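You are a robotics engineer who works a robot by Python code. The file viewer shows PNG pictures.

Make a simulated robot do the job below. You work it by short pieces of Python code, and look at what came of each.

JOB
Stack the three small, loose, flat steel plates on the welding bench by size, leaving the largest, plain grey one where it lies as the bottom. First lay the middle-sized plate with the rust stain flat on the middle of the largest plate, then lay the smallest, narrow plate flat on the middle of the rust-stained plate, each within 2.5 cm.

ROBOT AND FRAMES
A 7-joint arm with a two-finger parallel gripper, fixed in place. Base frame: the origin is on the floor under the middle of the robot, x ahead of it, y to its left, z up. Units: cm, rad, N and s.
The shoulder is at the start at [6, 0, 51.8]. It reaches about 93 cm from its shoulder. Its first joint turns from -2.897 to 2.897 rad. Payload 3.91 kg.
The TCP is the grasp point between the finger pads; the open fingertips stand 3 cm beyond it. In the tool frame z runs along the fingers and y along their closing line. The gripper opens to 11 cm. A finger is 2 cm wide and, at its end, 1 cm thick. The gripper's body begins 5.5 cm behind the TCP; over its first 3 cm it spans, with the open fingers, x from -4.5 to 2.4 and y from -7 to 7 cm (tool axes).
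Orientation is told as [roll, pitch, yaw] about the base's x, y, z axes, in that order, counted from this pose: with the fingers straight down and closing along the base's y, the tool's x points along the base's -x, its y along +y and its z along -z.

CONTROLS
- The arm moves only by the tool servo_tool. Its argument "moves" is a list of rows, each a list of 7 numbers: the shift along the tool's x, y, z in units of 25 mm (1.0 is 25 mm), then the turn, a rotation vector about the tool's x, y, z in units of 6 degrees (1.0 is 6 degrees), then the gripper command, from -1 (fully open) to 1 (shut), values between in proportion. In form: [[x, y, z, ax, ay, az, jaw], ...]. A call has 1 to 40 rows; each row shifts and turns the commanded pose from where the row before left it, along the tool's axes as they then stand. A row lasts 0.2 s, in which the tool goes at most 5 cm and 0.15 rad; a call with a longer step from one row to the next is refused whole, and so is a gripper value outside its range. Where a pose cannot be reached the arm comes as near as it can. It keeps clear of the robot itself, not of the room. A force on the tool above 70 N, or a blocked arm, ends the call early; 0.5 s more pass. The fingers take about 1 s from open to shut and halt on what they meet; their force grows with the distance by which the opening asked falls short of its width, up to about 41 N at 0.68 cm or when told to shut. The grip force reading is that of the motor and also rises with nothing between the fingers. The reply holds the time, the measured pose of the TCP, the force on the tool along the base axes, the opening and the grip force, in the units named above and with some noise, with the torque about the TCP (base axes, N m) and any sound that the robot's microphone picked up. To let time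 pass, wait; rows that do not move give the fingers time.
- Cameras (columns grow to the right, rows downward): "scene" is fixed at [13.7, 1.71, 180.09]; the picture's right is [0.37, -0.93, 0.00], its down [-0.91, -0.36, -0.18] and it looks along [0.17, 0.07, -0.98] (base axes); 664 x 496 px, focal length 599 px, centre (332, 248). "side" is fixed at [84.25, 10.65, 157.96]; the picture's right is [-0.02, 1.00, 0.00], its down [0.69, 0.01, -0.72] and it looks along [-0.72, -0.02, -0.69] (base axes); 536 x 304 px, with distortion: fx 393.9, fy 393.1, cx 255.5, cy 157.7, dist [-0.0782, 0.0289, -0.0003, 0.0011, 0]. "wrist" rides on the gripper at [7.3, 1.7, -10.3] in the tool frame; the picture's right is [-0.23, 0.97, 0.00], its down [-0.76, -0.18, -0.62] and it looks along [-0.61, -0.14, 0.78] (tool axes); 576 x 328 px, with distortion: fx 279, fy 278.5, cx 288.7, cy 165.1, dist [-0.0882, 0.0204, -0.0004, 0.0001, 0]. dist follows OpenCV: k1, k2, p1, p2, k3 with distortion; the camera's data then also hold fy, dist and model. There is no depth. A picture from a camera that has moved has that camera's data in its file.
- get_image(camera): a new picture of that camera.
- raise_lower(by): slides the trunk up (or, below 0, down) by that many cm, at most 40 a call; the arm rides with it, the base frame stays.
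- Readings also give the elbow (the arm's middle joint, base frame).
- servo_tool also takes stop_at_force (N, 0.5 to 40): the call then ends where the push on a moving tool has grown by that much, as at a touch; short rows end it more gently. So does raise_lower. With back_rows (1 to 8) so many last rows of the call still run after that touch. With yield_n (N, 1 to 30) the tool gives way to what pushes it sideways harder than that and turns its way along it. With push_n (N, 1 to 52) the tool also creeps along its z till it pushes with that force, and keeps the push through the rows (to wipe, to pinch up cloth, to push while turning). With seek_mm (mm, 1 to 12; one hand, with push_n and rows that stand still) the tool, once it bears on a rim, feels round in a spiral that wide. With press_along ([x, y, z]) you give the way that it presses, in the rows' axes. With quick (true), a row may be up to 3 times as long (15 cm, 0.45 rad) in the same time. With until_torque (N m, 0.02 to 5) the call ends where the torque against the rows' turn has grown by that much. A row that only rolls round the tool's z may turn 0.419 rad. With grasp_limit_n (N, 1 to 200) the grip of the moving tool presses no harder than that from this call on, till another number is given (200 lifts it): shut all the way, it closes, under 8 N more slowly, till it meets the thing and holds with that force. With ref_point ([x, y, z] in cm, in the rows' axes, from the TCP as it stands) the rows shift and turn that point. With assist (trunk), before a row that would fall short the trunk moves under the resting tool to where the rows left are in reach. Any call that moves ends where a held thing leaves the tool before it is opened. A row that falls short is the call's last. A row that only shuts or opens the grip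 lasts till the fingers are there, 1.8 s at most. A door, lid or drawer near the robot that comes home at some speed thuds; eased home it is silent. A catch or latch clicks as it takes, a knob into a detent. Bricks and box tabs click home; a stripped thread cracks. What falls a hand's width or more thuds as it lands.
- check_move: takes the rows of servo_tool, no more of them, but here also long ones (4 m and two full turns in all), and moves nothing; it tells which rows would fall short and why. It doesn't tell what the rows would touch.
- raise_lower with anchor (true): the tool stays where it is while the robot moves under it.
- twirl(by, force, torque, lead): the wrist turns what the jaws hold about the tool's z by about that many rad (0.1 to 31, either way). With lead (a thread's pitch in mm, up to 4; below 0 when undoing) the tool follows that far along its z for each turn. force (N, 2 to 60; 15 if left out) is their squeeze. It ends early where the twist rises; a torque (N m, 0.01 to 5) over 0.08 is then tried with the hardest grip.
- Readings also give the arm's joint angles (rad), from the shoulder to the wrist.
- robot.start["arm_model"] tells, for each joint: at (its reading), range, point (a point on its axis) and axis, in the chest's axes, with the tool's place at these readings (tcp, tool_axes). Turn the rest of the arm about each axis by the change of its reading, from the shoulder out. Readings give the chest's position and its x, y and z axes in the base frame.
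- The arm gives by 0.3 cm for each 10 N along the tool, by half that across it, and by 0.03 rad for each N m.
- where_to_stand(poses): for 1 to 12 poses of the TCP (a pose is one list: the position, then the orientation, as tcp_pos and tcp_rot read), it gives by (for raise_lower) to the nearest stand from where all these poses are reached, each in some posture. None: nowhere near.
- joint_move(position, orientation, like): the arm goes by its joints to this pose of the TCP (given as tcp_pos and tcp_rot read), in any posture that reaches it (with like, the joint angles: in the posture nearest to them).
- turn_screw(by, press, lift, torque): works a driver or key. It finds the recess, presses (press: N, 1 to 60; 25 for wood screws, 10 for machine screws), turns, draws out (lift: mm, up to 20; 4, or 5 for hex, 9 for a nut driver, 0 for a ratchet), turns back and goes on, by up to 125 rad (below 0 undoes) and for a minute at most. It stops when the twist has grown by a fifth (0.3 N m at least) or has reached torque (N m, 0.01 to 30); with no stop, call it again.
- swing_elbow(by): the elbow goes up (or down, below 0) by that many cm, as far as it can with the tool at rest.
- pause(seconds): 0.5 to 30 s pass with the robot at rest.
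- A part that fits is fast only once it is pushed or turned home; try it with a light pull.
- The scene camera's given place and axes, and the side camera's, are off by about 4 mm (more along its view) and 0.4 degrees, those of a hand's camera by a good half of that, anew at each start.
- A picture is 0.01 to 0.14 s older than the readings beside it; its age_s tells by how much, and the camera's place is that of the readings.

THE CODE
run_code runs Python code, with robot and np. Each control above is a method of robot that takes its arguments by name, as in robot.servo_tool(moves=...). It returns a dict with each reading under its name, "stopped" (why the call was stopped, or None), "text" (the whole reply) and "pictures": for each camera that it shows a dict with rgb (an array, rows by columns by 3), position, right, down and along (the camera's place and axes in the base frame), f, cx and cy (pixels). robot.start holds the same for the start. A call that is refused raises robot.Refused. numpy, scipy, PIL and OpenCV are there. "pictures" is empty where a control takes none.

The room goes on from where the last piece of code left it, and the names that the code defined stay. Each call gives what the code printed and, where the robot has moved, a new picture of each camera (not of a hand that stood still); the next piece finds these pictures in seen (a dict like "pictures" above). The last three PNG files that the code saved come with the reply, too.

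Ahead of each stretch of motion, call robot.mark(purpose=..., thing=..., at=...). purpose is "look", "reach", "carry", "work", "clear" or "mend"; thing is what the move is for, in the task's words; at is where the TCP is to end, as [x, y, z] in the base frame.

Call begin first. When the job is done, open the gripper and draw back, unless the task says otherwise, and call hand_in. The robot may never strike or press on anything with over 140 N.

Request:
begin()

```text
The code runs in /workdir/runs/start0.
clock: 0.0
tcp_pos: [19.64, 36.48, 83.09]
tcp_rot: [-0.002, -0.001, 0.001]
force: [-0.2, 0.4, 1.1]
ft_torque: [0.04, -0.01, 0.0]
width: 10.99
gripper_force: 0.1
joint angles: [-1.098, 0.096, 0.129, 1.14, -0.012, 1.904, 1.223]
elbow: [8.81, 6.68, 88.81]
trunk travel left (down, up): [-7.3, 11.7]
chest position: [-0.02, 0.16, 51.82]
chest axes: [[1.0, 0.0, -0.0003], [0.0, 1.0, -0.0027], [0.0003, 0.0027, 1.0]]
at 0 s; pictures: scene, wrist, side
```

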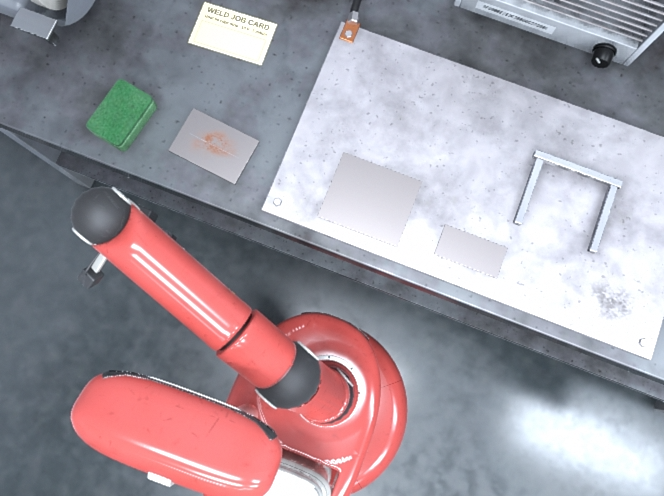

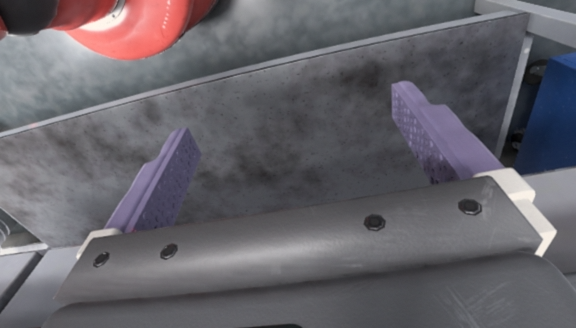

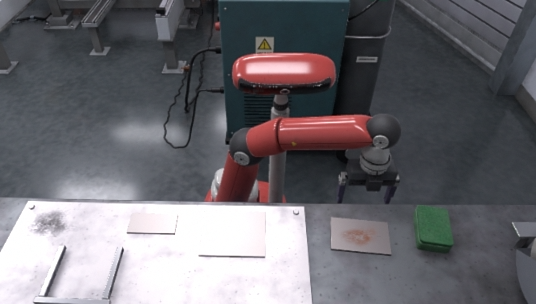

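```python
from PIL import Image
import cv2
s=robot.start
print(s.keys())
for k,p in s['pictures'].items():
    print(k,{a:b for a,b in p.items() if a!='rgb'})
print(s['arm_model'])
def up(rgb,box,k,name):
    im=Image.fromarray(rgb).crop(box); im=im.resize((im.width*k,im.height*k),Image.BICUBIC); im.save(name)
up(s['pictures']['scene']['rgb'],(0,0,664,496),2,'a.png')
up(s['pictures']['side']['rgb'],(0,150,536,304),3,'b.png')
```

```text
dict_keys(['stopped', 'text', 'clock', 'tcp_pos', 'tcp_rot', 'force', 'ft_torque', 'width', 'gripper_force', 'joint angles', 'elbow', 'trunk travel left (down, up)', 'chest position', 'chest axes', 'pictures', 'arm_model'])
scene {'position': array([ 13.7 ,   1.71, 180.09]), 'right': array([ 0.3681, -0.9298,  0.    ]), 'down': array([-0.9147, -0.3622, -0.1793]), 'along': array([ 0.1667,  0.066 , -0.9838]), 'f': 599.2, 'cx': 332.0, 'cy': 248.0, 'age_s': 0.024}
wrist {'position': array([12.41, 38.22, 93.29]), 'right': array([ 0.2261,  0.9741, -0.0015]), 'down': array([ 0.7628, -0.1761,  0.6223]), 'along': array([ 0.6059, -0.1417, -0.7828]), 'f': 279.0, 'cx': 288.7, 'cy': 165.1, 'fy': 278.5, 'dist': array([-0.0882,  0.0204, -0.0004,  0.0001,  0.    ]), 'model': 'radial', 'age_s': 0.04}
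side {'position': array([ 84.25,  10.65, 157.96]), 'right': array([-0.0211,  0.9998,  0.    ]), 'down': array([ 0.6936,  0.0146, -0.7202]), 'along': array([-0.72  , -0.0152, -0.6938]), 'f': 393.9, 'cx': 255.5, 'cy': 157.7, 'fy': 393.1, 'dist': array([-0.0782,  0.0289, -0.0003,  0.0011,  0.    ]), 'model': 'radial', 'age_s': 0.028}
{'at': [-1.09834, 0.09547, 0.12898, 1.14022, -0.01204, 1.90503, 1.22278], 'range': [[-2.86234, 2.86234], [-1.46608, 2.05949], [-2.56563, 2.56563], [0.03491, 2.56563], [-2.86234, 2.86234], [-2.00713, 2.00713], [-3.00197, 3.00197]], 'point': [[5.99, -0.1, -16.73], [5.99, -0.14, 0.02], [6.47, 0.78, 11.21], [8.87, 6.5, 36.95], [12.06, 15.1, 44.21], [19.63, 35.93, 52.02], [19.63, 35.97, 45.02]], 'axis': [[0.0003, 0.0027, -1.0], [-0.8905, 0.4551, 0.001], [0.0431, 0.0822, 0.9957], [-0.9413, 0.3372, 0.0129], [0.3222, 0.8865, 0.3321], [-0.94, 0.3411, 0.0015], [0.0, 0.0046, -1.0]], 'slides': [False, False, False, False, False, False, False], 'tcp': [19.63, 36.03, 31.52], 'tool_axes': [[-1.0, 0.0001, 0.0], [0.0001, 1.0, 0.0046], [0.0, 0.0046, -1.0]]}
at 0 s; pictures: a.png, b.png
```

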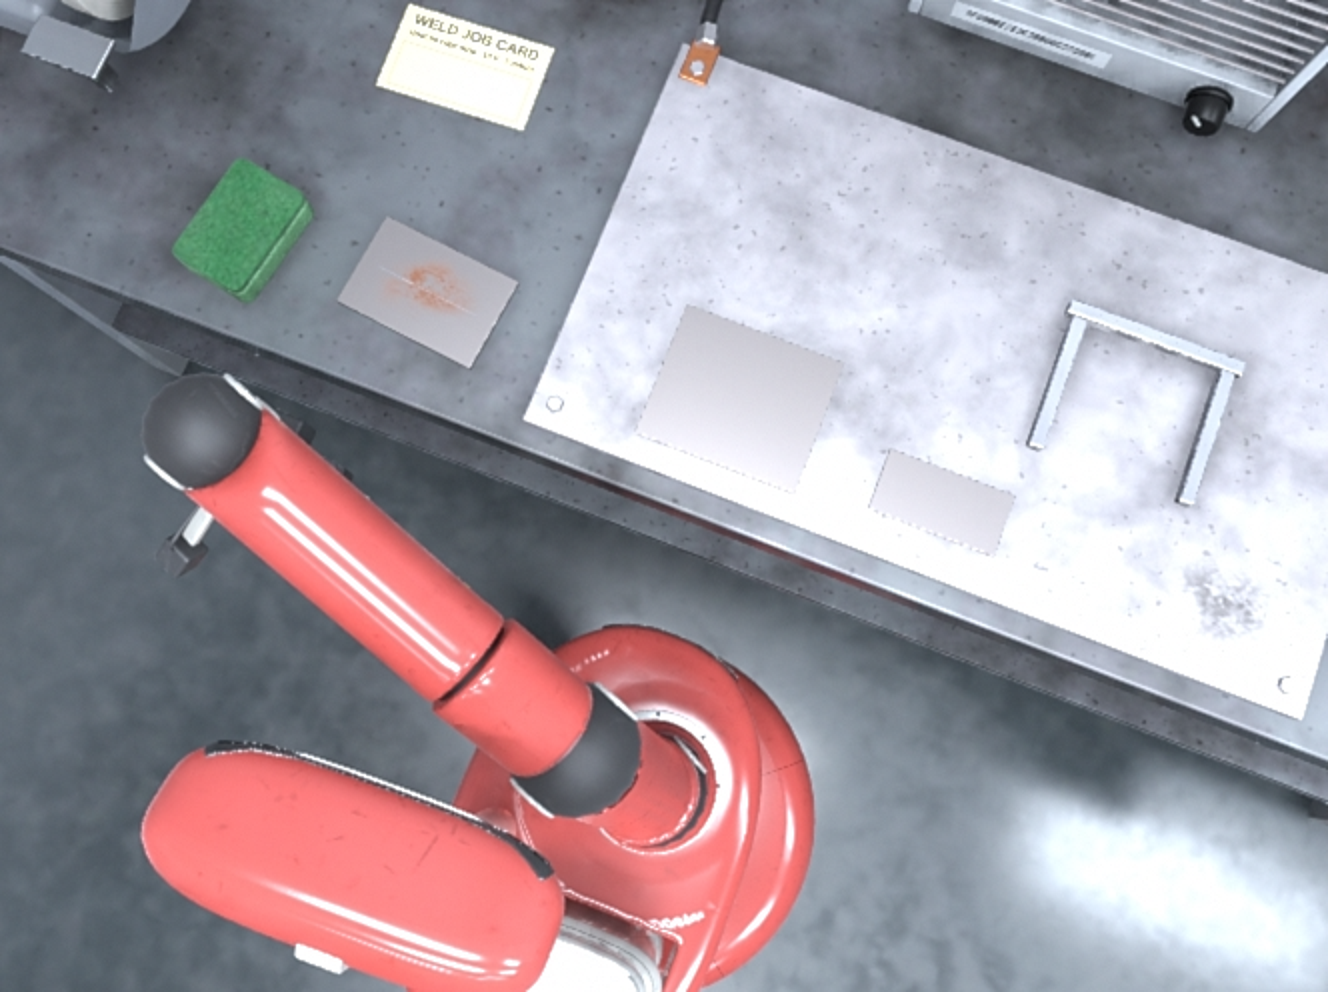

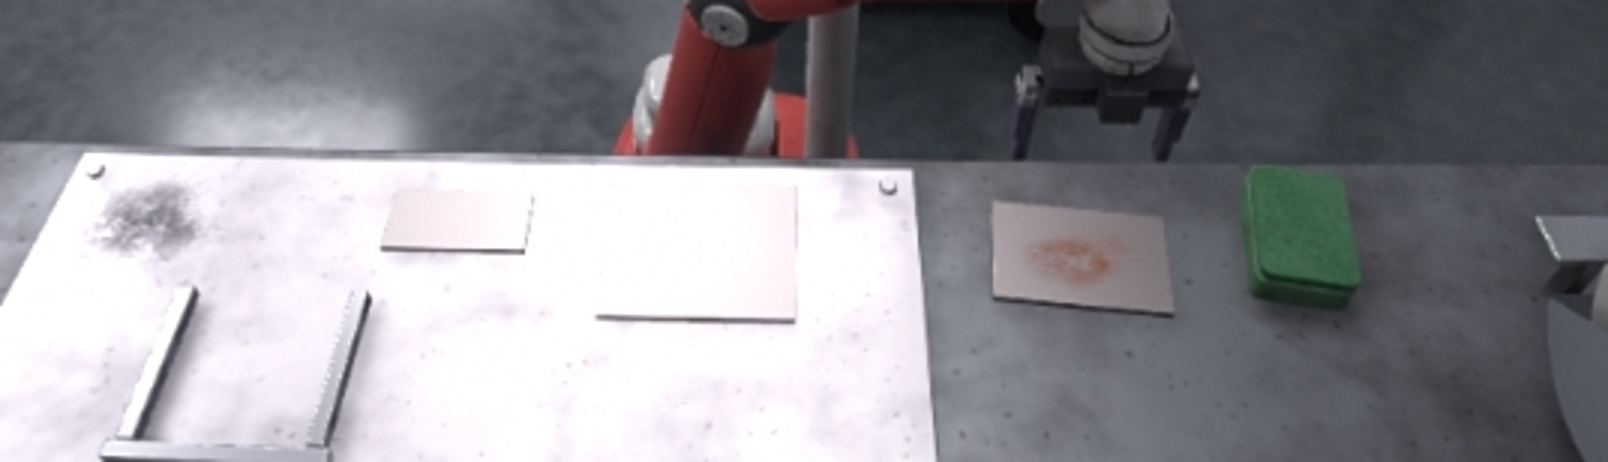

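```python
def grab(cam,n=6):
    L=[]
    for i in range(n):
        r=robot.get_image(camera=cam); p=r['pictures'][cam]; L.append(p['rgb'].astype(float))
    q=dict(p); q['rgb']=np.clip(np.mean(L,0),0,255).round().astype(np.uint8); return q
SC=grab('scene'); SI=grab('side')
def ray(p,uv):
    K=np.array([[p['f'],0,p['cx']],[0,p.get('fy',p['f']),p['cy']],[0,0,1]])
    x=cv2.undistortPoints(np.array([[uv]],float),K,np.array(p.get('dist',np.zeros(5)),float))[0,0]
    d=p['right']*x[0]+p['down']*x[1]+p['along']; return np.array(p['position'],float),d/np.linalg.norm(d)
def onz(p,uv,z):
    o,d=ray(p,uv); return o+d*(z-o[2])/d[2]
def proj(p,X):
    X=np.atleast_2d(X)-p['position']; R=np.array([p['right'],p['down'],p['along']])
    K=np.array([[p['f'],0,p['cx']],[0,p.get('fy',p['f']),p['cy']],[0,0,1]])
    return cv2.projectPoints((X@R.T).astype(float),np.zeros(3),np.zeros(3),K,np.array(p.get('dist',np.zeros(5)),float))[0][:,0]
def tri(*a):
    A=np.zeros((3,3));b=np.zeros(3);rs=[ray(p,uv) for p,uv in a]
    for o,d in rs:
        M=np.eye(3)-np.outer(d,d);A+=M;b+=M@o
    X=np.linalg.solve(A,b); return X,[np.linalg.norm(np.cross(X-o,d)) for o,d in rs]
up(SC['rgb'],(150,90,290,200),8,'a.png')
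up(SC['rgb'],(300,135,530,290),6,'b.png')
up(SI['rgb'],(110,195,410,275),5,'c.png')
```

```text
at 0 s; pictures: a.png, b.png, c.png
```

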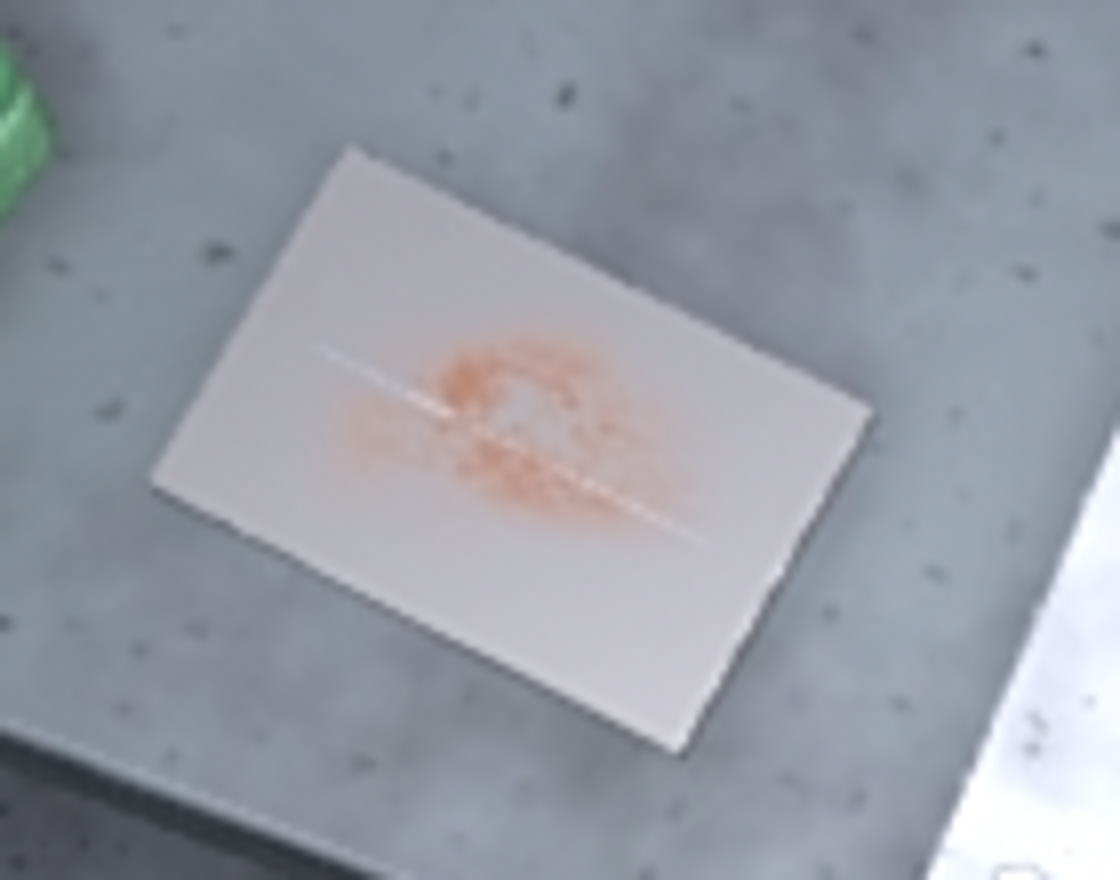

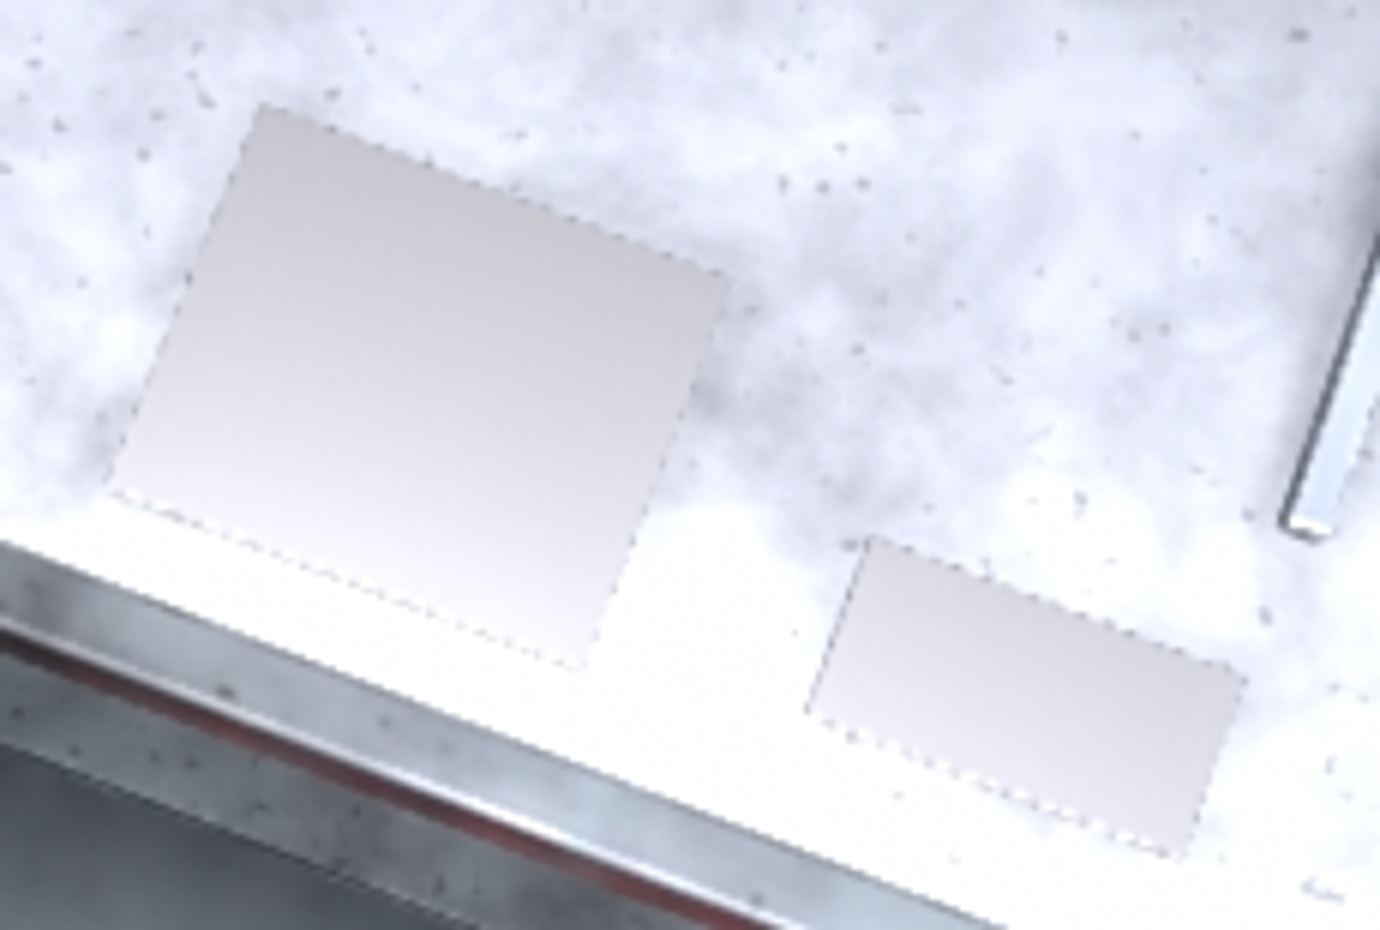

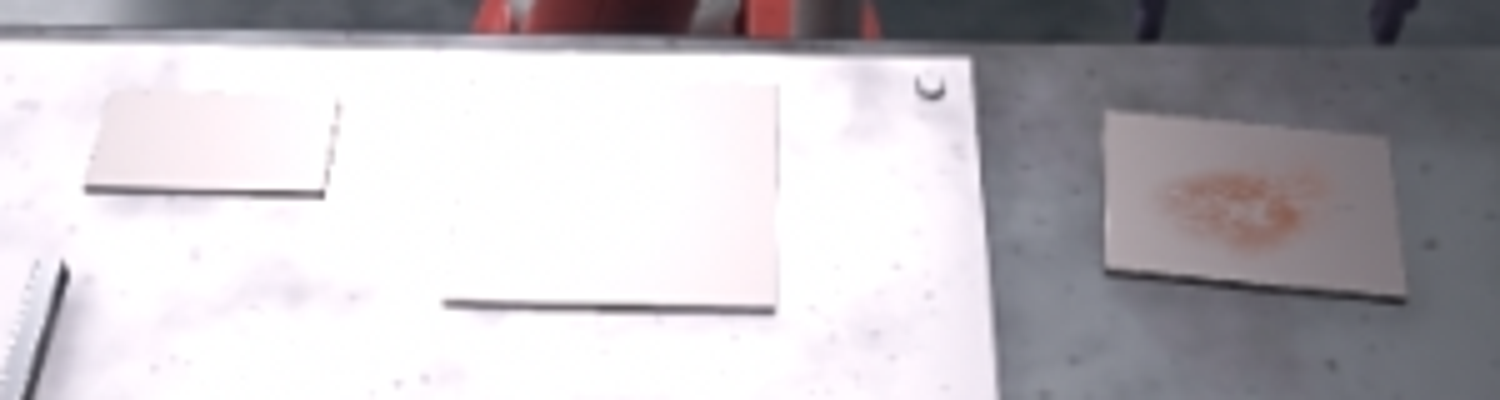

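```python
fa=lambda x,y:(150+x/8-.5,90+y/8-.5)
fb=lambda x,y:(300+x/6-.5,135+y/6-.5)
fc=lambda x,y:(110+x/5-.5,195+y/5-.5)
P={'mid':[(fa(351,145),fc(1406,296)),(fa(875,408),fc(1105,268)),(fa(681,753),fc(1105,110)),(fa(151,480),fc(1388,136))],
'big':[(fb(261,101),fc(775,307)),(fb(735,279),fc(444,299)),(fb(583,668),None),(fb(108,487),fc(778,86))],
'small':[(fb(870,536),fc(324,190)),(fb(1247,678),fc(85,184)),(fb(1182,855),fc(108,92)),(fb(807,711),fc(340,97))]}
np.set_printoptions(precision=2,suppress=True)
for k,v in P.items():
    print(k)
    for a,b in v:
        if b: print(tri((SC,a),(SI,b)))
print(tri((SC,(262.3,209.5)),(SI,fc(971,58))))
```

```text
mid
(array([41.66, 36.34, 91.11]), [np.float64(0.04953558704141489), np.float64(0.04953558704141305)])
(array([40.45, 24.6 , 91.06]), [np.float64(0.019742317080397098), np.float64(0.019742317080408772)])
(array([32.62, 25.41, 91.13]), [np.float64(0.08191557918638355), np.float64(0.08191557918638784)])
(array([33.88, 37.19, 91.18]), [np.float64(0.11991620826995143), np.float64(0.11991620826995415)])
big
(array([43.22, 11.54, 92.29]), [np.float64(0.04000627701725515), np.float64(0.04000627701725721)])
(array([43.22, -1.27, 92.34]), [np.float64(0.040316850333454585), np.float64(0.04031685033344808)])
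(array([32.39, 11.52, 92.17]), [np.float64(0.058606897098397594), np.float64(0.05860689709839329)])
small
(array([38.22, -6.73, 92.26]), [np.float64(0.008197278550006029), np.float64(0.008197278549995973)])
(array([ 38.25, -16.61,  92.29]), [np.float64(0.05218089662068631), np.float64(0.052180896620686805)])
(array([ 33.5 , -16.68,  92.26]), [np.float64(0.08643556003809263), np.float64(0.08643556003808706)])
(array([33.47, -6.81, 92.25]), [np.float64(0.02489788128847513), np.float64(0.024897881288486086)])
(array([30.31, 19.78, 91.66]), [np.float64(0.11426595149077827), np.float64(0.11426595149078012)])
at 0 s; pictures: none, as the robot has not moved
```

```python
from scipy.spatial.transform import Rotation as Rot
C={}
for k,z in (('mid',91.12),('big',92.27),('small',92.27)):
    c=np.array([onz(SC,a,z) for a,b in P[k]]); C[k]=c
    e=(c[0]-c[1])+(c[3]-c[2])
    print(k,c.mean(0),np.degrees(np.arctan2(e[1],e[0])),np.linalg.norm(e)/2,np.linalg.norm(c[0]-c[3]+c[1]-c[2])/2)
print('edge',onz(SC,fa(0,725),90.6),onz(SC,fb(780,925),90.6))
poses=[[37.15,30.9,93.5,0,0,1.468],[37.15,30.9,100,0,0,1.468],[37.8,5.1,95,0,0,1.57],[37.8,5.1,102,0,0,1.57],[35.9,-11.7,94.5,0,0,1.57],[35.9,-11.7,100,0,0,1.57],[22,36,99,0,0,0.3]]
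print(robot.where_to_stand(poses=poses)['text'])
```

```text
mid [37.15 30.81 91.12] 83.96132900139146 11.804248107251672 7.820348145592504
big [37.82  5.12 92.27] 90.1856745905722 12.793572249924823 10.83159058879369
small [ 35.86 -11.69  92.27] 90.16463834297427 9.862586814847099 4.776390514739068
edge [28.39 37.95 90.6 ] [28.48 -8.16 90.6 ]
by: None
at 0 s; pictures: scene, wrist, side
```

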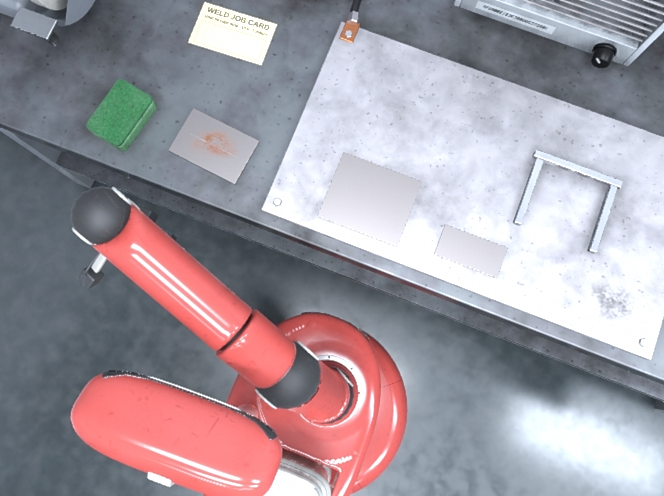

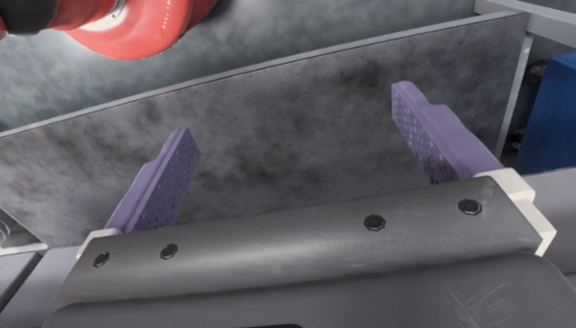

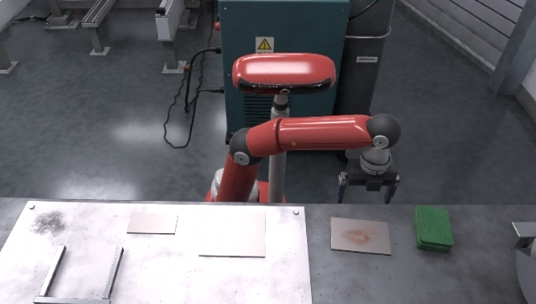

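```python
for name,xy,yaw in (('mid',[37.15,30.9],1.468),('big',[37.8,5.1],1.57),('small',[35.9,-11.7],1.57),('via',[22,36],0.3)):
    for z in (92,93.5,95,96.5,98,100,102):
        r=robot.where_to_stand(poses=[xy+[z,0,0,yaw]])
        print(name,z,r['text'].replace('\n',' | '))
```

```text
mid 92 by: 10.0
mid 93.5 by: 10.0
mid 95 by: None
mid 96.5 by: None
mid 98 by: None
mid 100 by: None
mid 102 by: None
big 92 by: 10.0
big 93.5 by: 10.0
big 95 by: 10.0
big 96.5 by: 10.0
big 98 by: None
big 100 by: None
big 102 by: None
small 92 by: 10.0
small 93.5 by: 10.0
small 95 by: 10.0
small 96.5 by: 10.0
small 98 by: None
small 100 by: None
small 102 by: None
via 92 by: 10.0
via 93.5 by: 10.0
via 95 by: 10.0
via 96.5 by: None
via 98 by: None
via 100 by: None
via 102 by: None
at 0 s; pictures: scene, wrist, side
```

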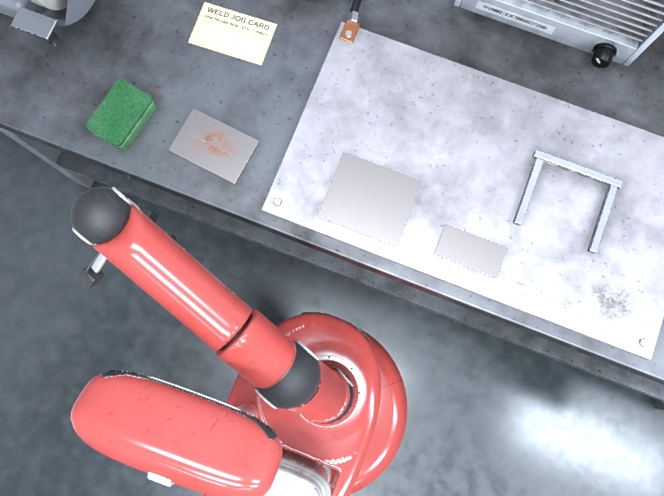

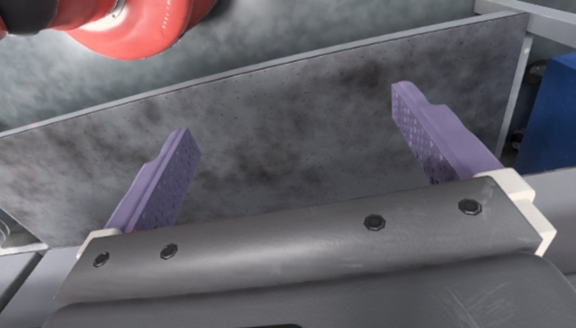

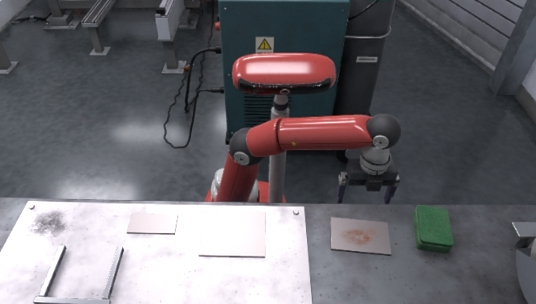

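```python
from scipy.optimize import minimize
am=s['arm_model']; q0=np.array(am['at']); rng=np.array(am['range']); PT=np.array(am['point']); AX=np.array(am['axis']); AX/=np.linalg.norm(AX,axis=1)[:,None]
R0=np.diag([-1.,1,-1])
def Rof(rpy): return Rot.from_euler('xyz',rpy).as_matrix()@R0
def fk(q):
    R=np.eye(3);t=np.zeros(3);pts=[]
    for i in range(7):
        pts.append(R@PT[i]+t)
        Ri=Rot.from_rotvec(AX[i]*(q[i]-q0[i])).as_matrix()
        t=t+R@(PT[i]-Ri@PT[i]); R=R@Ri
    return R@np.array(am['tcp'])+t,R@np.array(am['tool_axes']).T,np.array(pts)
def maxz(xy,R,ch=63.5):
    off=np.array([0,0.16,ch])
    def con(q):
        p,Rq,_=fk(q); return np.r_[(p+off)[:2]-xy,30*Rot.from_matrix(Rq@R.T).as_rotvec()]
    az=np.arctan2(xy[1],xy[0]-6); qi=q0.copy(); qi[0]=-az; qi[2]=0.05; qi[6]=az-Rot.from_matrix(R@R0).as_euler('xyz')[2]
    r=minimize(lambda q:-fk(q)[0][2]/10,qi,bounds=rng,constraints={'type':'eq','fun':con},method='SLSQP')
    return fk(r.x)[0][2]+ch,r.x,r.success
for xy,yaw in (([19.6,36.5],0),([26,34],.6),([37.15,30.9],1.468),([37.4,25],1.5),([37.6,18],1.5),([37.8,5.1],1.57),([35.9,-11.7],1.57)):
    az=np.arctan2(xy[1],xy[0]-6)
    for tilt in (0,0.1,0.2):
        R=Rot.from_rotvec(tilt*np.array([np.sin(az),-np.cos(az),0])).as_matrix()@Rof([0,0,yaw])
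        print(xy,tilt,maxz(np.array(xy),R))
```

```text
[19.6, 36.5] 0 (np.float64(97.56371240415834), array([-1.22,  0.15, -0.01,  0.99,  0.  ,  2.01,  1.21]), True)
[19.6, 36.5] 0.1 (np.float64(100.56689280723788), array([-1.22,  0.15, -0.01,  0.89,  0.  ,  2.01,  1.21]), True)
[19.6, 36.5] 0.2 (np.float64(103.48956403285413), array([-1.22,  0.15, -0.01,  0.79,  0.  ,  2.01,  1.21]), True)
[26, 34] 0 (np.float64(97.43450404204036), array([-1.05,  0.16, -0.01,  0.97,  0.  ,  2.01,  0.44]), True)
[26, 34] 0.1 (np.float64(100.43917932445825), array([-1.05,  0.16, -0.01,  0.88,  0.  ,  2.01,  0.44]), True)
[26, 34] 0.2 (np.float64(103.35900120561588), array([-1.05,  0.17, -0.01,  0.77,  0.  ,  2.01,  0.44]), True)
[37.15, 30.9] 0 (np.float64(95.94945026076263), array([-0.79,  0.29, -0.01,  0.85,  0.  ,  2.01, -0.69]), True)
[37.15, 30.9] 0.1 (np.float64(98.96753849100446), array([-0.79,  0.28, -0.01,  0.75,  0.  ,  2.01, -0.69]), True)
[37.15, 30.9] 0.2 (np.float64(101.85951168688628), array([-0.79,  0.29, -0.01,  0.65,  0.  ,  2.01, -0.69]), True)
[37.4, 25] 0 (np.float64(97.24142880602898), array([-0.68,  0.18, -0.01,  0.96,  0.  ,  2.01, -0.83]), True)
[37.4, 25] 0.1 (np.float64(100.24831346982182), array([-0.68,  0.18, -0.01,  0.86,  0.  ,  2.01, -0.83]), True)
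[37.4, 25] 0.2 (np.float64(103.16417962152651), array([-0.68,  0.18, -0.01,  0.75,  0.  ,  2.01, -0.83]), True)
[37.6, 18] 0 (np.float64(98.1185306885153), array([-0.5 ,  0.08,  0.03,  1.06, -0.  ,  2.01, -0.98]), True)
[37.6, 18] 0.1 (np.float64(101.11537590195624), array([-0.55,  0.08, -0.03,  0.96,  0.  ,  2.01, -0.98]), True)
[37.6, 18] 0.2 (np.float64(104.05324227604319), array([-0.55,  0.08, -0.03,  0.86,  0.  ,  2.01, -0.98]), True)
[37.8, 5.1] 0 (np.float64(98.62726244495938), array([-0.13, -0.03,  0.03,  1.17, -0.  ,  2.01, -1.41]), True)
[37.8, 5.1] 0.1 (np.float64(101.61308113688746), array([-0.13, -0.04,  0.03,  1.07, -0.  ,  2.01, -1.41]), True)
[37.8, 5.1] 0.2 (np.float64(104.57386955379819), array([-0.14, -0.03,  0.03,  0.97, -0.  ,  2.01, -1.41]), True)
[35.9, -11.7] 0 (np.float64(98.63322870031092), array([ 0.4 , -0.04,  0.03,  1.17, -0.  ,  2.01, -1.94]), True)
[35.9, -11.7] 0.1 (np.float64(101.61880115629782), array([ 0.4 , -0.04,  0.03,  1.07, -0.  ,  2.01, -1.94]), True)
[35.9, -11.7] 0.2 (np.float64(104.58007535506226), array([ 0.4 , -0.04,  0.03,  0.97, -0.  ,  2.01, -1.94]), True)
at 0 s; pictures: none, as the robot has not moved
```

```python
from scipy.interpolate import PchipInterpolator
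last=s
def jawof(w): return float(np.clip(1-2*w/11,-1,1))
def lean(xy,tilt,yaw):
    az=np.arctan2(xy[1],xy[0]-6)
    R=Rot.from_rotvec(tilt*np.array([np.sin(az),-np.cos(az),0]))*Rot.from_euler('z',yaw)
    return list(R.as_euler('xyz'))
def rows_for(wps,n,j0,ts=None,ease=True,start=None):
    # wps: [x,y,z,roll,pitch,yaw,jaw]
    st=list(last['tcp_pos'])+list(last['tcp_rot']) if start is None else list(start)
    W=np.array([st+[j0]]+[list(w) for w in wps],float)
    if ts is None:
        d=np.linalg.norm(np.diff(W[:,:3],axis=0),axis=1)+10*np.linalg.norm(np.diff(W[:,3:6],axis=0),axis=1)+1e-6
        ts=np.r_[0,np.cumsum(d)]/d.sum()
    f=PchipInterpolator(ts,W)
    u=np.linspace(0,1,n+1)
    if ease: u=0.35*u+0.65*(3*u**2-2*u**3)
    Q=f(u); rows=[]
    for a,b in zip(Q[:-1],Q[1:]):
        Ra,Rb=Rof(a[3:6]),Rof(b[3:6])
        rows.append([float(v) for v in np.r_[Ra.T@(b[:3]-a[:3])/2.5,np.degrees(Rot.from_matrix(Ra.T@Rb).as_rotvec())/6,np.clip(b[6],-1,1)]])
    return rows
def go(rows,**k):
    global last
    last=robot.servo_tool(moves=rows,**k); print(last['text']); return last
robot.mark(purpose='reach',thing='middle-sized plate with the rust stain',at=[37.15,30.8,93.6])
last=robot.raise_lower(by=11.7); print(last['text'])
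w1=[21.5,35.9,97.8]+lean([21.5,35.9],0.08,0.35)+[-1]
w2=[37.0,30.8,98.3]+lean([37,30.8],0.12,1.466)+[-1]
rows=rows_for([w1,w2],16,-1)
print(np.abs(rows).max(0))
print(robot.check_move(moves=rows)['text'])
```

```text
clock: 2.0
tcp_pos: [19.7, 36.47, 94.69]
tcp_rot: [-0.002, 0.001, 0.001]
force: [0.7, 0.8, 0.0]
ft_torque: [0.01, -0.01, -0.02]
width: 10.99
gripper_force: 0.0
joint angles: [-1.098, 0.094, 0.127, 1.145, -0.012, 1.902, 1.222]
elbow: [9.0, 6.71, 100.26]
trunk travel left (down, up): [-19.0, 0.0]
chest position: [0.04, 0.15, 63.44]
chest axes: [[1.0, 0.0, -0.0003], [0.0, 1.0, -0.0027], [0.0003, 0.0027, 1.0]]
[0.33 0.69 0.38 0.2  0.13 1.17 1.  ]
every row is in reach
at 2 s; pictures: scene, wrist, side
```

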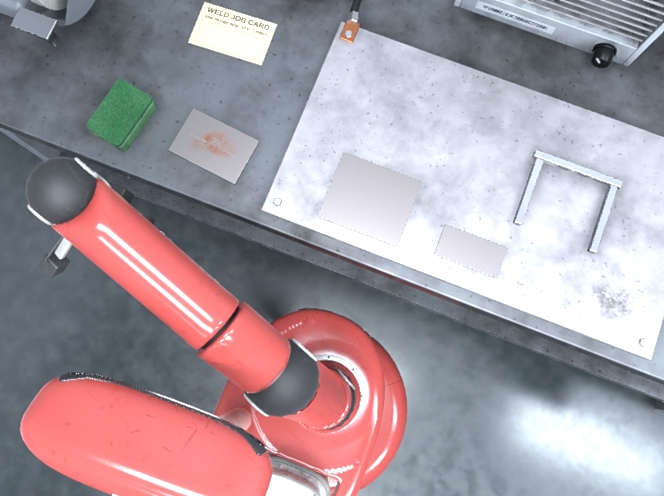

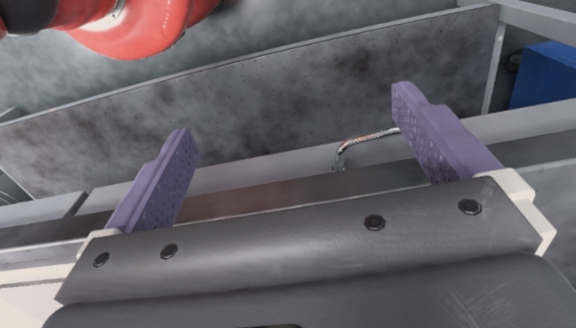

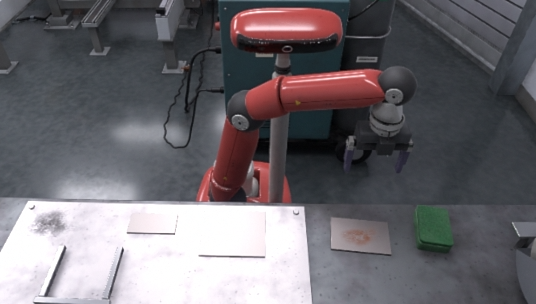

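```python
go(rows)
W1=grab('wrist',4); S1=grab('side',4)
def overlay(p,polys,k,name,box=None):
    box=box or (0,0,p['rgb'].shape[1],p['rgb'].shape[0])
    im=np.array(Image.fromarray(p['rgb']).crop(box).resize(((box[2]-box[0])*k,(box[3]-box[1])*k),Image.BICUBIC))
    for c in polys:
        for u in proj(p,c):
            if np.abs(u).max()<3000: cv2.circle(im,(int((u[0]+.5-box[0])*k),int((u[1]+.5-box[1])*k)),3,(0,255,0),-1)
    Image.fromarray(im).save(name)
def tips(r,w=None):
    w=r['width'] if w is None else w
    R=Rof(r['tcp_rot']); return np.array([np.array(r['tcp_pos'])+R@np.array([x,y*w/2,3]) for x in(-1,1) for y in (-1,1)])
overlay(W1,[C['mid'],tips(last)],3,'a.png')
overlay(S1,[C['mid'],tips(last)],8,'b.png',(300,150,440,270))
```

```text
clock: 6.3
tcp_pos: [36.93, 30.8, 98.39]
tcp_rot: [-0.079, -0.093, 1.469]
force: [-0.3, 0.0, -0.1]
ft_torque: [-0.01, 0.0, 0.01]
width: 10.99
gripper_force: 0.0
joint angles: [-0.717, 0.23, 0.098, 0.843, -0.028, 1.944, -0.668]
elbow: [14.99, 8.31, 98.94]
joints allow a turn about the tool's z of: [3.665, -2.443]
trunk travel left (down, up): [-19.0, 0.0]
chest position: [0.09, 0.14, 63.44]
chest axes: [[1.0, 0.0, -0.0011], [0.0, 1.0, -0.0025], [0.0011, 0.0025, 1.0]]
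at 6 s; pictures: scene, wrist, side, a.png, b.png
```

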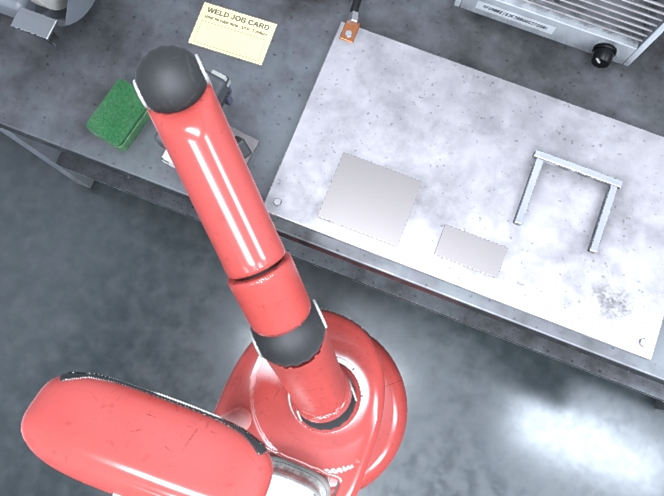

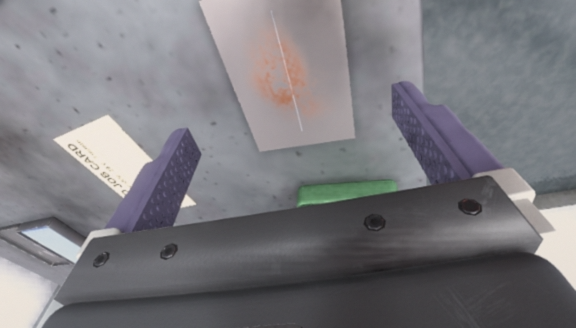

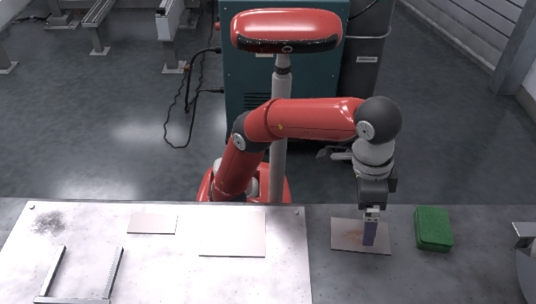

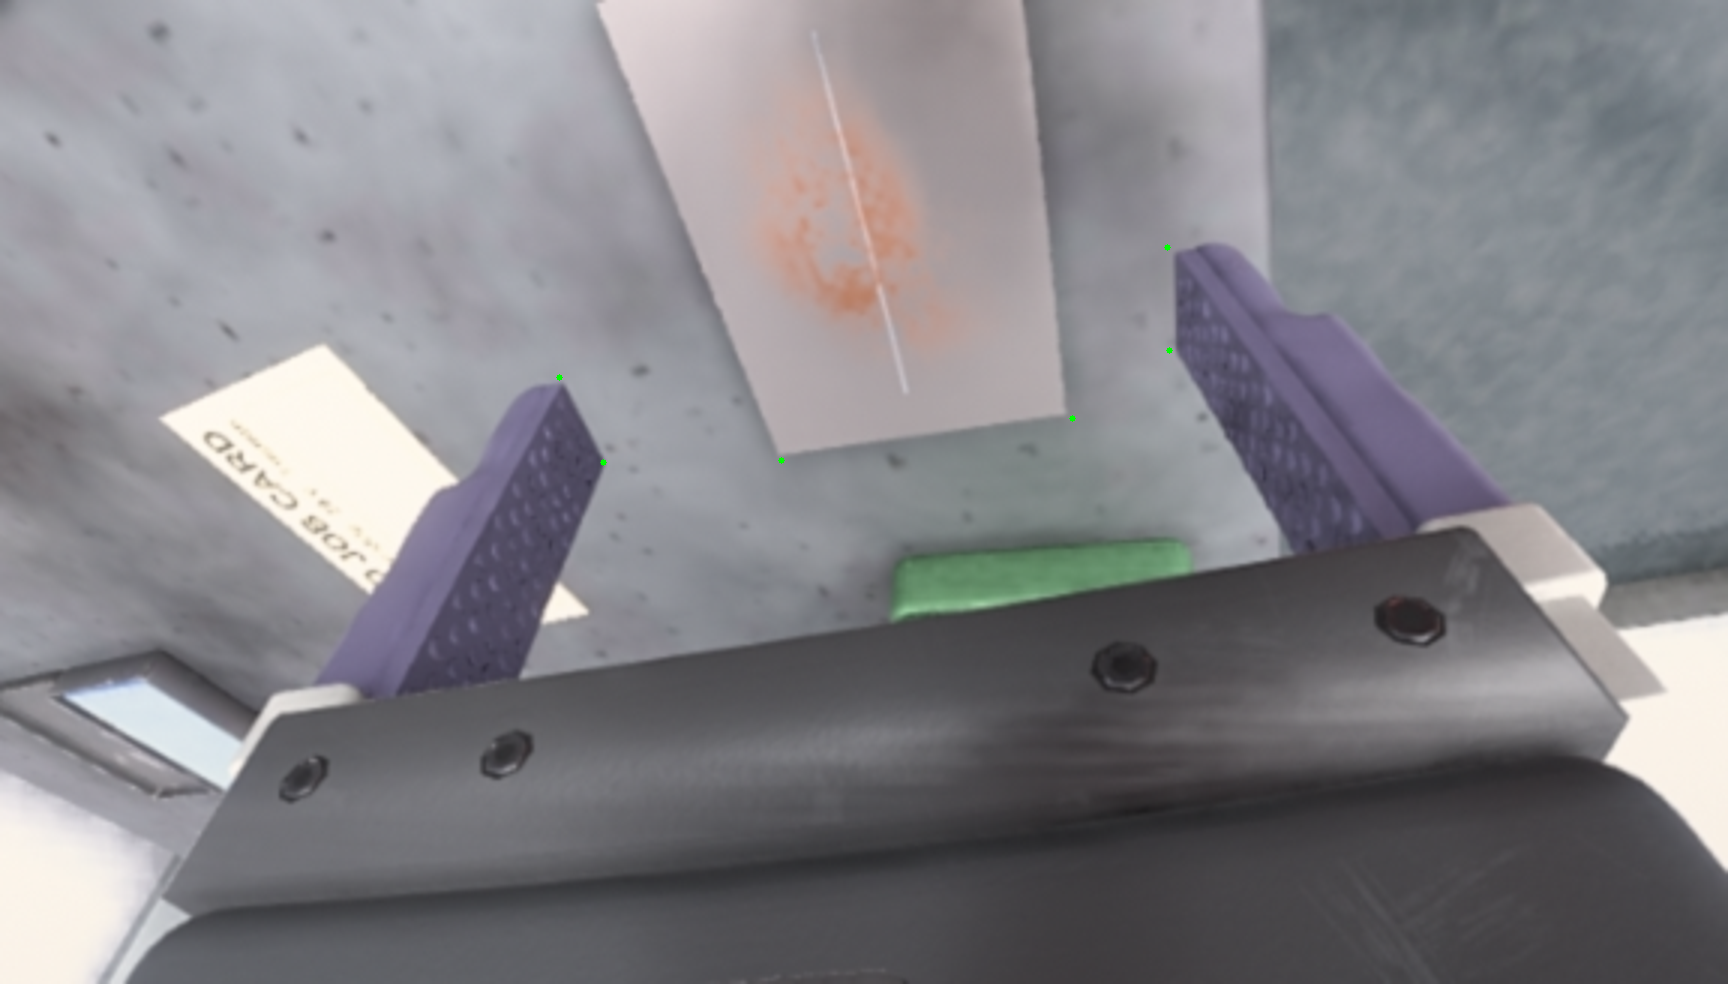

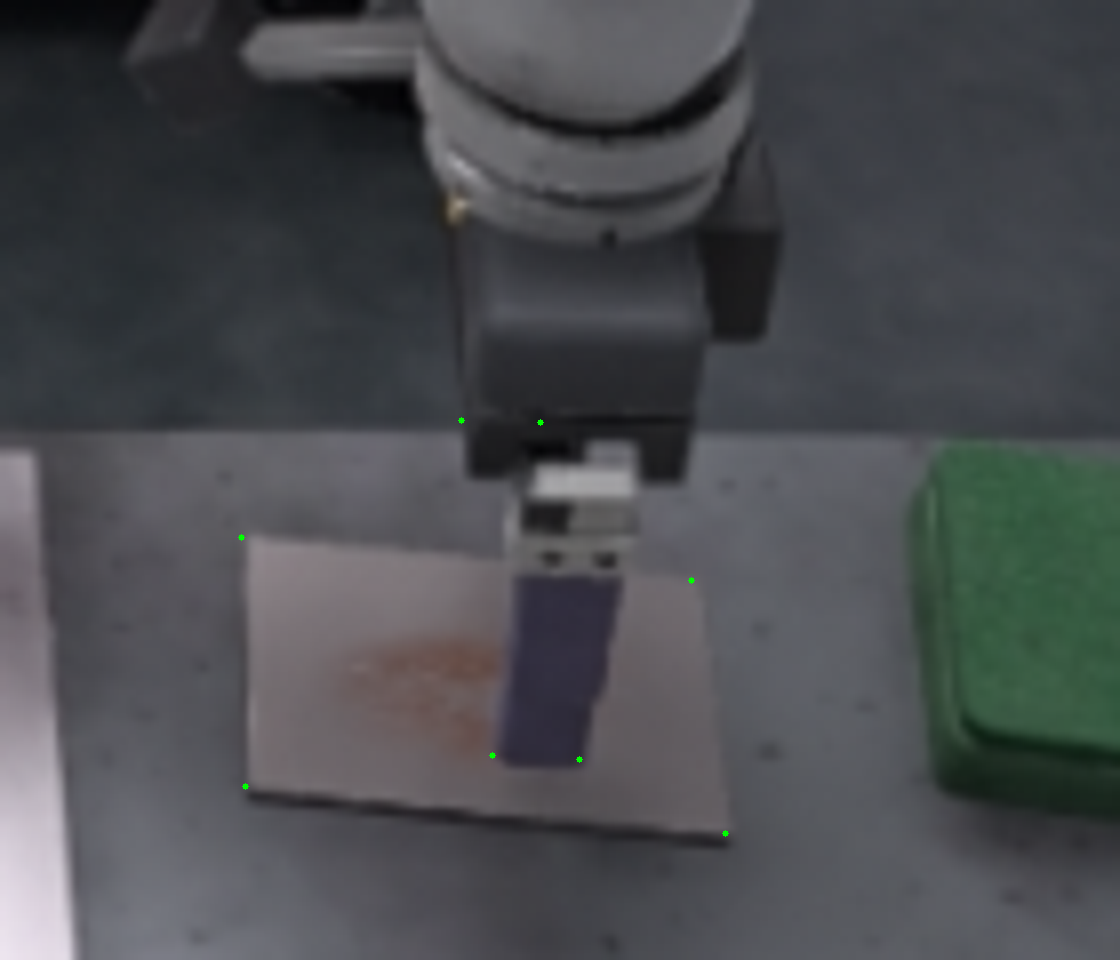

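```python
f3=lambda x,y:(x/3-.5,y/3-.5)
wc={0:f3(779,455),1:f3(598,7),3:f3(1066,413)}
for z in (91.1,90.8,90.5):
    c={i:onz(W1,u,z) for i,u in wc.items()}
    print(z,c,(c[1]+c[3])/2,np.linalg.norm(c[0]-c[1]),np.linalg.norm(c[0]-c[3]),np.degrees(np.arctan2(*(c[0]-c[1])[1::-1])))
for i,u in wc.items(): print(tri((W1,u),(SC,P['mid'][i][0]),(SI,P['mid'][i][1])))
```

```text
91.1 {0: array([41.64, 36.11, 91.1 ]), 1: array([40.43, 24.79, 91.1 ]), 3: array([34.02, 36.87, 91.1 ])} [37.23 30.83 91.1 ] 11.380016961032494 7.653182992283242 83.90241330759571
90.8 {0: array([41.78, 36.35, 90.8 ]), 1: array([40.55, 24.83, 90.8 ]), 3: array([34.03, 37.13, 90.8 ])} [37.29 30.98 90.8 ] 11.584326062666825 7.790583046004664 83.9024133075957
90.5 {0: array([41.93, 36.58, 90.5 ]), 1: array([40.68, 24.86, 90.5 ]), 3: array([34.04, 37.38, 90.5 ])} [37.36 31.12 90.5 ] 11.788635164301159 7.927983099726085 83.90241330759572
(array([41.67, 36.31, 91.03]), [np.float64(0.11969342475013166), np.float64(0.008532731194176225), np.float64(0.11397951010517826)])
(array([40.45, 24.67, 91.03]), [np.float64(0.12808880125958116), np.float64(0.08371966952453734), np.float64(0.04894962216478413)])
(array([33.93, 37.15, 91.05]), [np.float64(0.2046566302245966), np.float64(0.03973394717153037), np.float64(0.2280544373784068)])
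at 6 s; pictures: none, as the robot has not moved
```

```python
j=jawof(9.8)
rows=rows_for([[37.28,30.97,94.3,0,0,1.465,j]],7,-1)
ck=robot.check_move(moves=rows)['text']; print(ck)
if 'every row' in ck:
    go(rows)
    go([[0,0,0.05,0,0,0,j]]*14,stop_at_force=3)
```

```text
every row is in reach
clock: 8.0
tcp_pos: [37.3, 30.9, 94.3]
tcp_rot: [0.003, -0.005, 1.466]
force: [0.4, -0.8, -0.5]
ft_torque: [-0.03, 0.03, 0.02]
width: 9.89
gripper_force: 0.0
joint angles: [-0.709, 0.248, 0.099, 0.951, -0.021, 1.939, -0.67]
elbow: [15.54, 8.72, 98.99]
joints allow a turn about the tool's z of: [3.84, -2.443]
trunk travel left (down, up): [-19.0, 0.0]
chest position: [0.21, 0.17, 63.49]
chest axes: [[1.0, 0.0, -0.0012], [0.0, 1.0, -0.0026], [0.0012, 0.0026, 1.0]]
clock: 11.2
tcp_pos: [37.12, 31.0, 92.94]
tcp_rot: [0.003, -0.005, 1.466]
force: [-0.5, -0.1, -0.3]
ft_torque: [-0.02, 0.0, 0.01]
width: 9.89
gripper_force: 0.0
joint angles: [-0.703, 0.225, 0.099, 1.026, -0.019, 1.887, -0.67]
elbow: [14.88, 7.81, 99.17]
joints allow a turn about the tool's z of: [3.84, -2.443]
trunk travel left (down, up): [-19.0, 0.0]
chest position: [0.21, 0.17, 63.49]
chest axes: [[1.0, 0.0, -0.0012], [0.0, 1.0, -0.0026], [0.0012, 0.0026, 1.0]]
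stopped in row 13: the force on the tool changed by as much as was asked; the commanded pose now lies on the row's line, as far along as the tool got
at 11 s; pictures: scene, wrist, side
```

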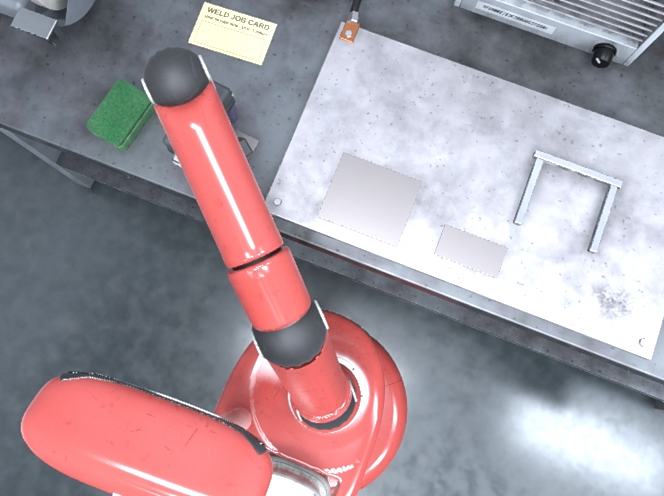

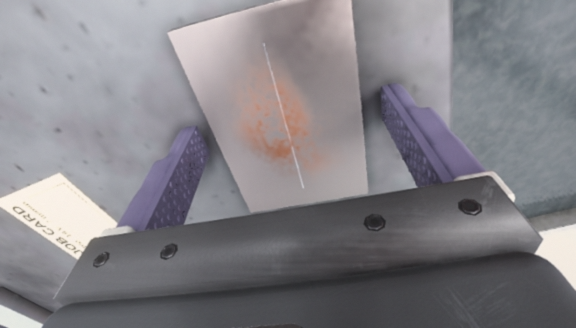

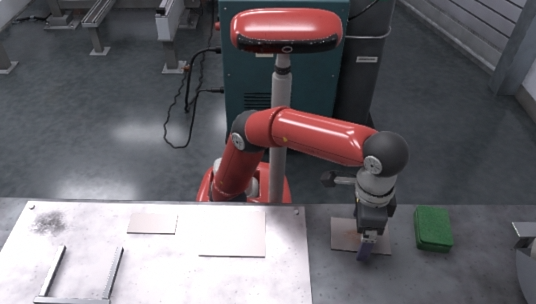

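```python
W2=grab('wrist',4)
def rect(c,yaw,a,b,z):
    u=np.array([np.cos(yaw),np.sin(yaw)]);v=np.array([np.sin(yaw),-np.cos(yaw)])
    return np.array([np.r_[np.array(c)+i*u*a/2+k*v*b/2,z] for i,k in((1,1),(-1,1),(-1,-1),(1,-1),(0,0))])
overlay(W2,[rect([37.3,31.0],1.465,12,8,90.45),tips(last)],3,'a.png')
```

```text
at 11 s; pictures: a.png
```

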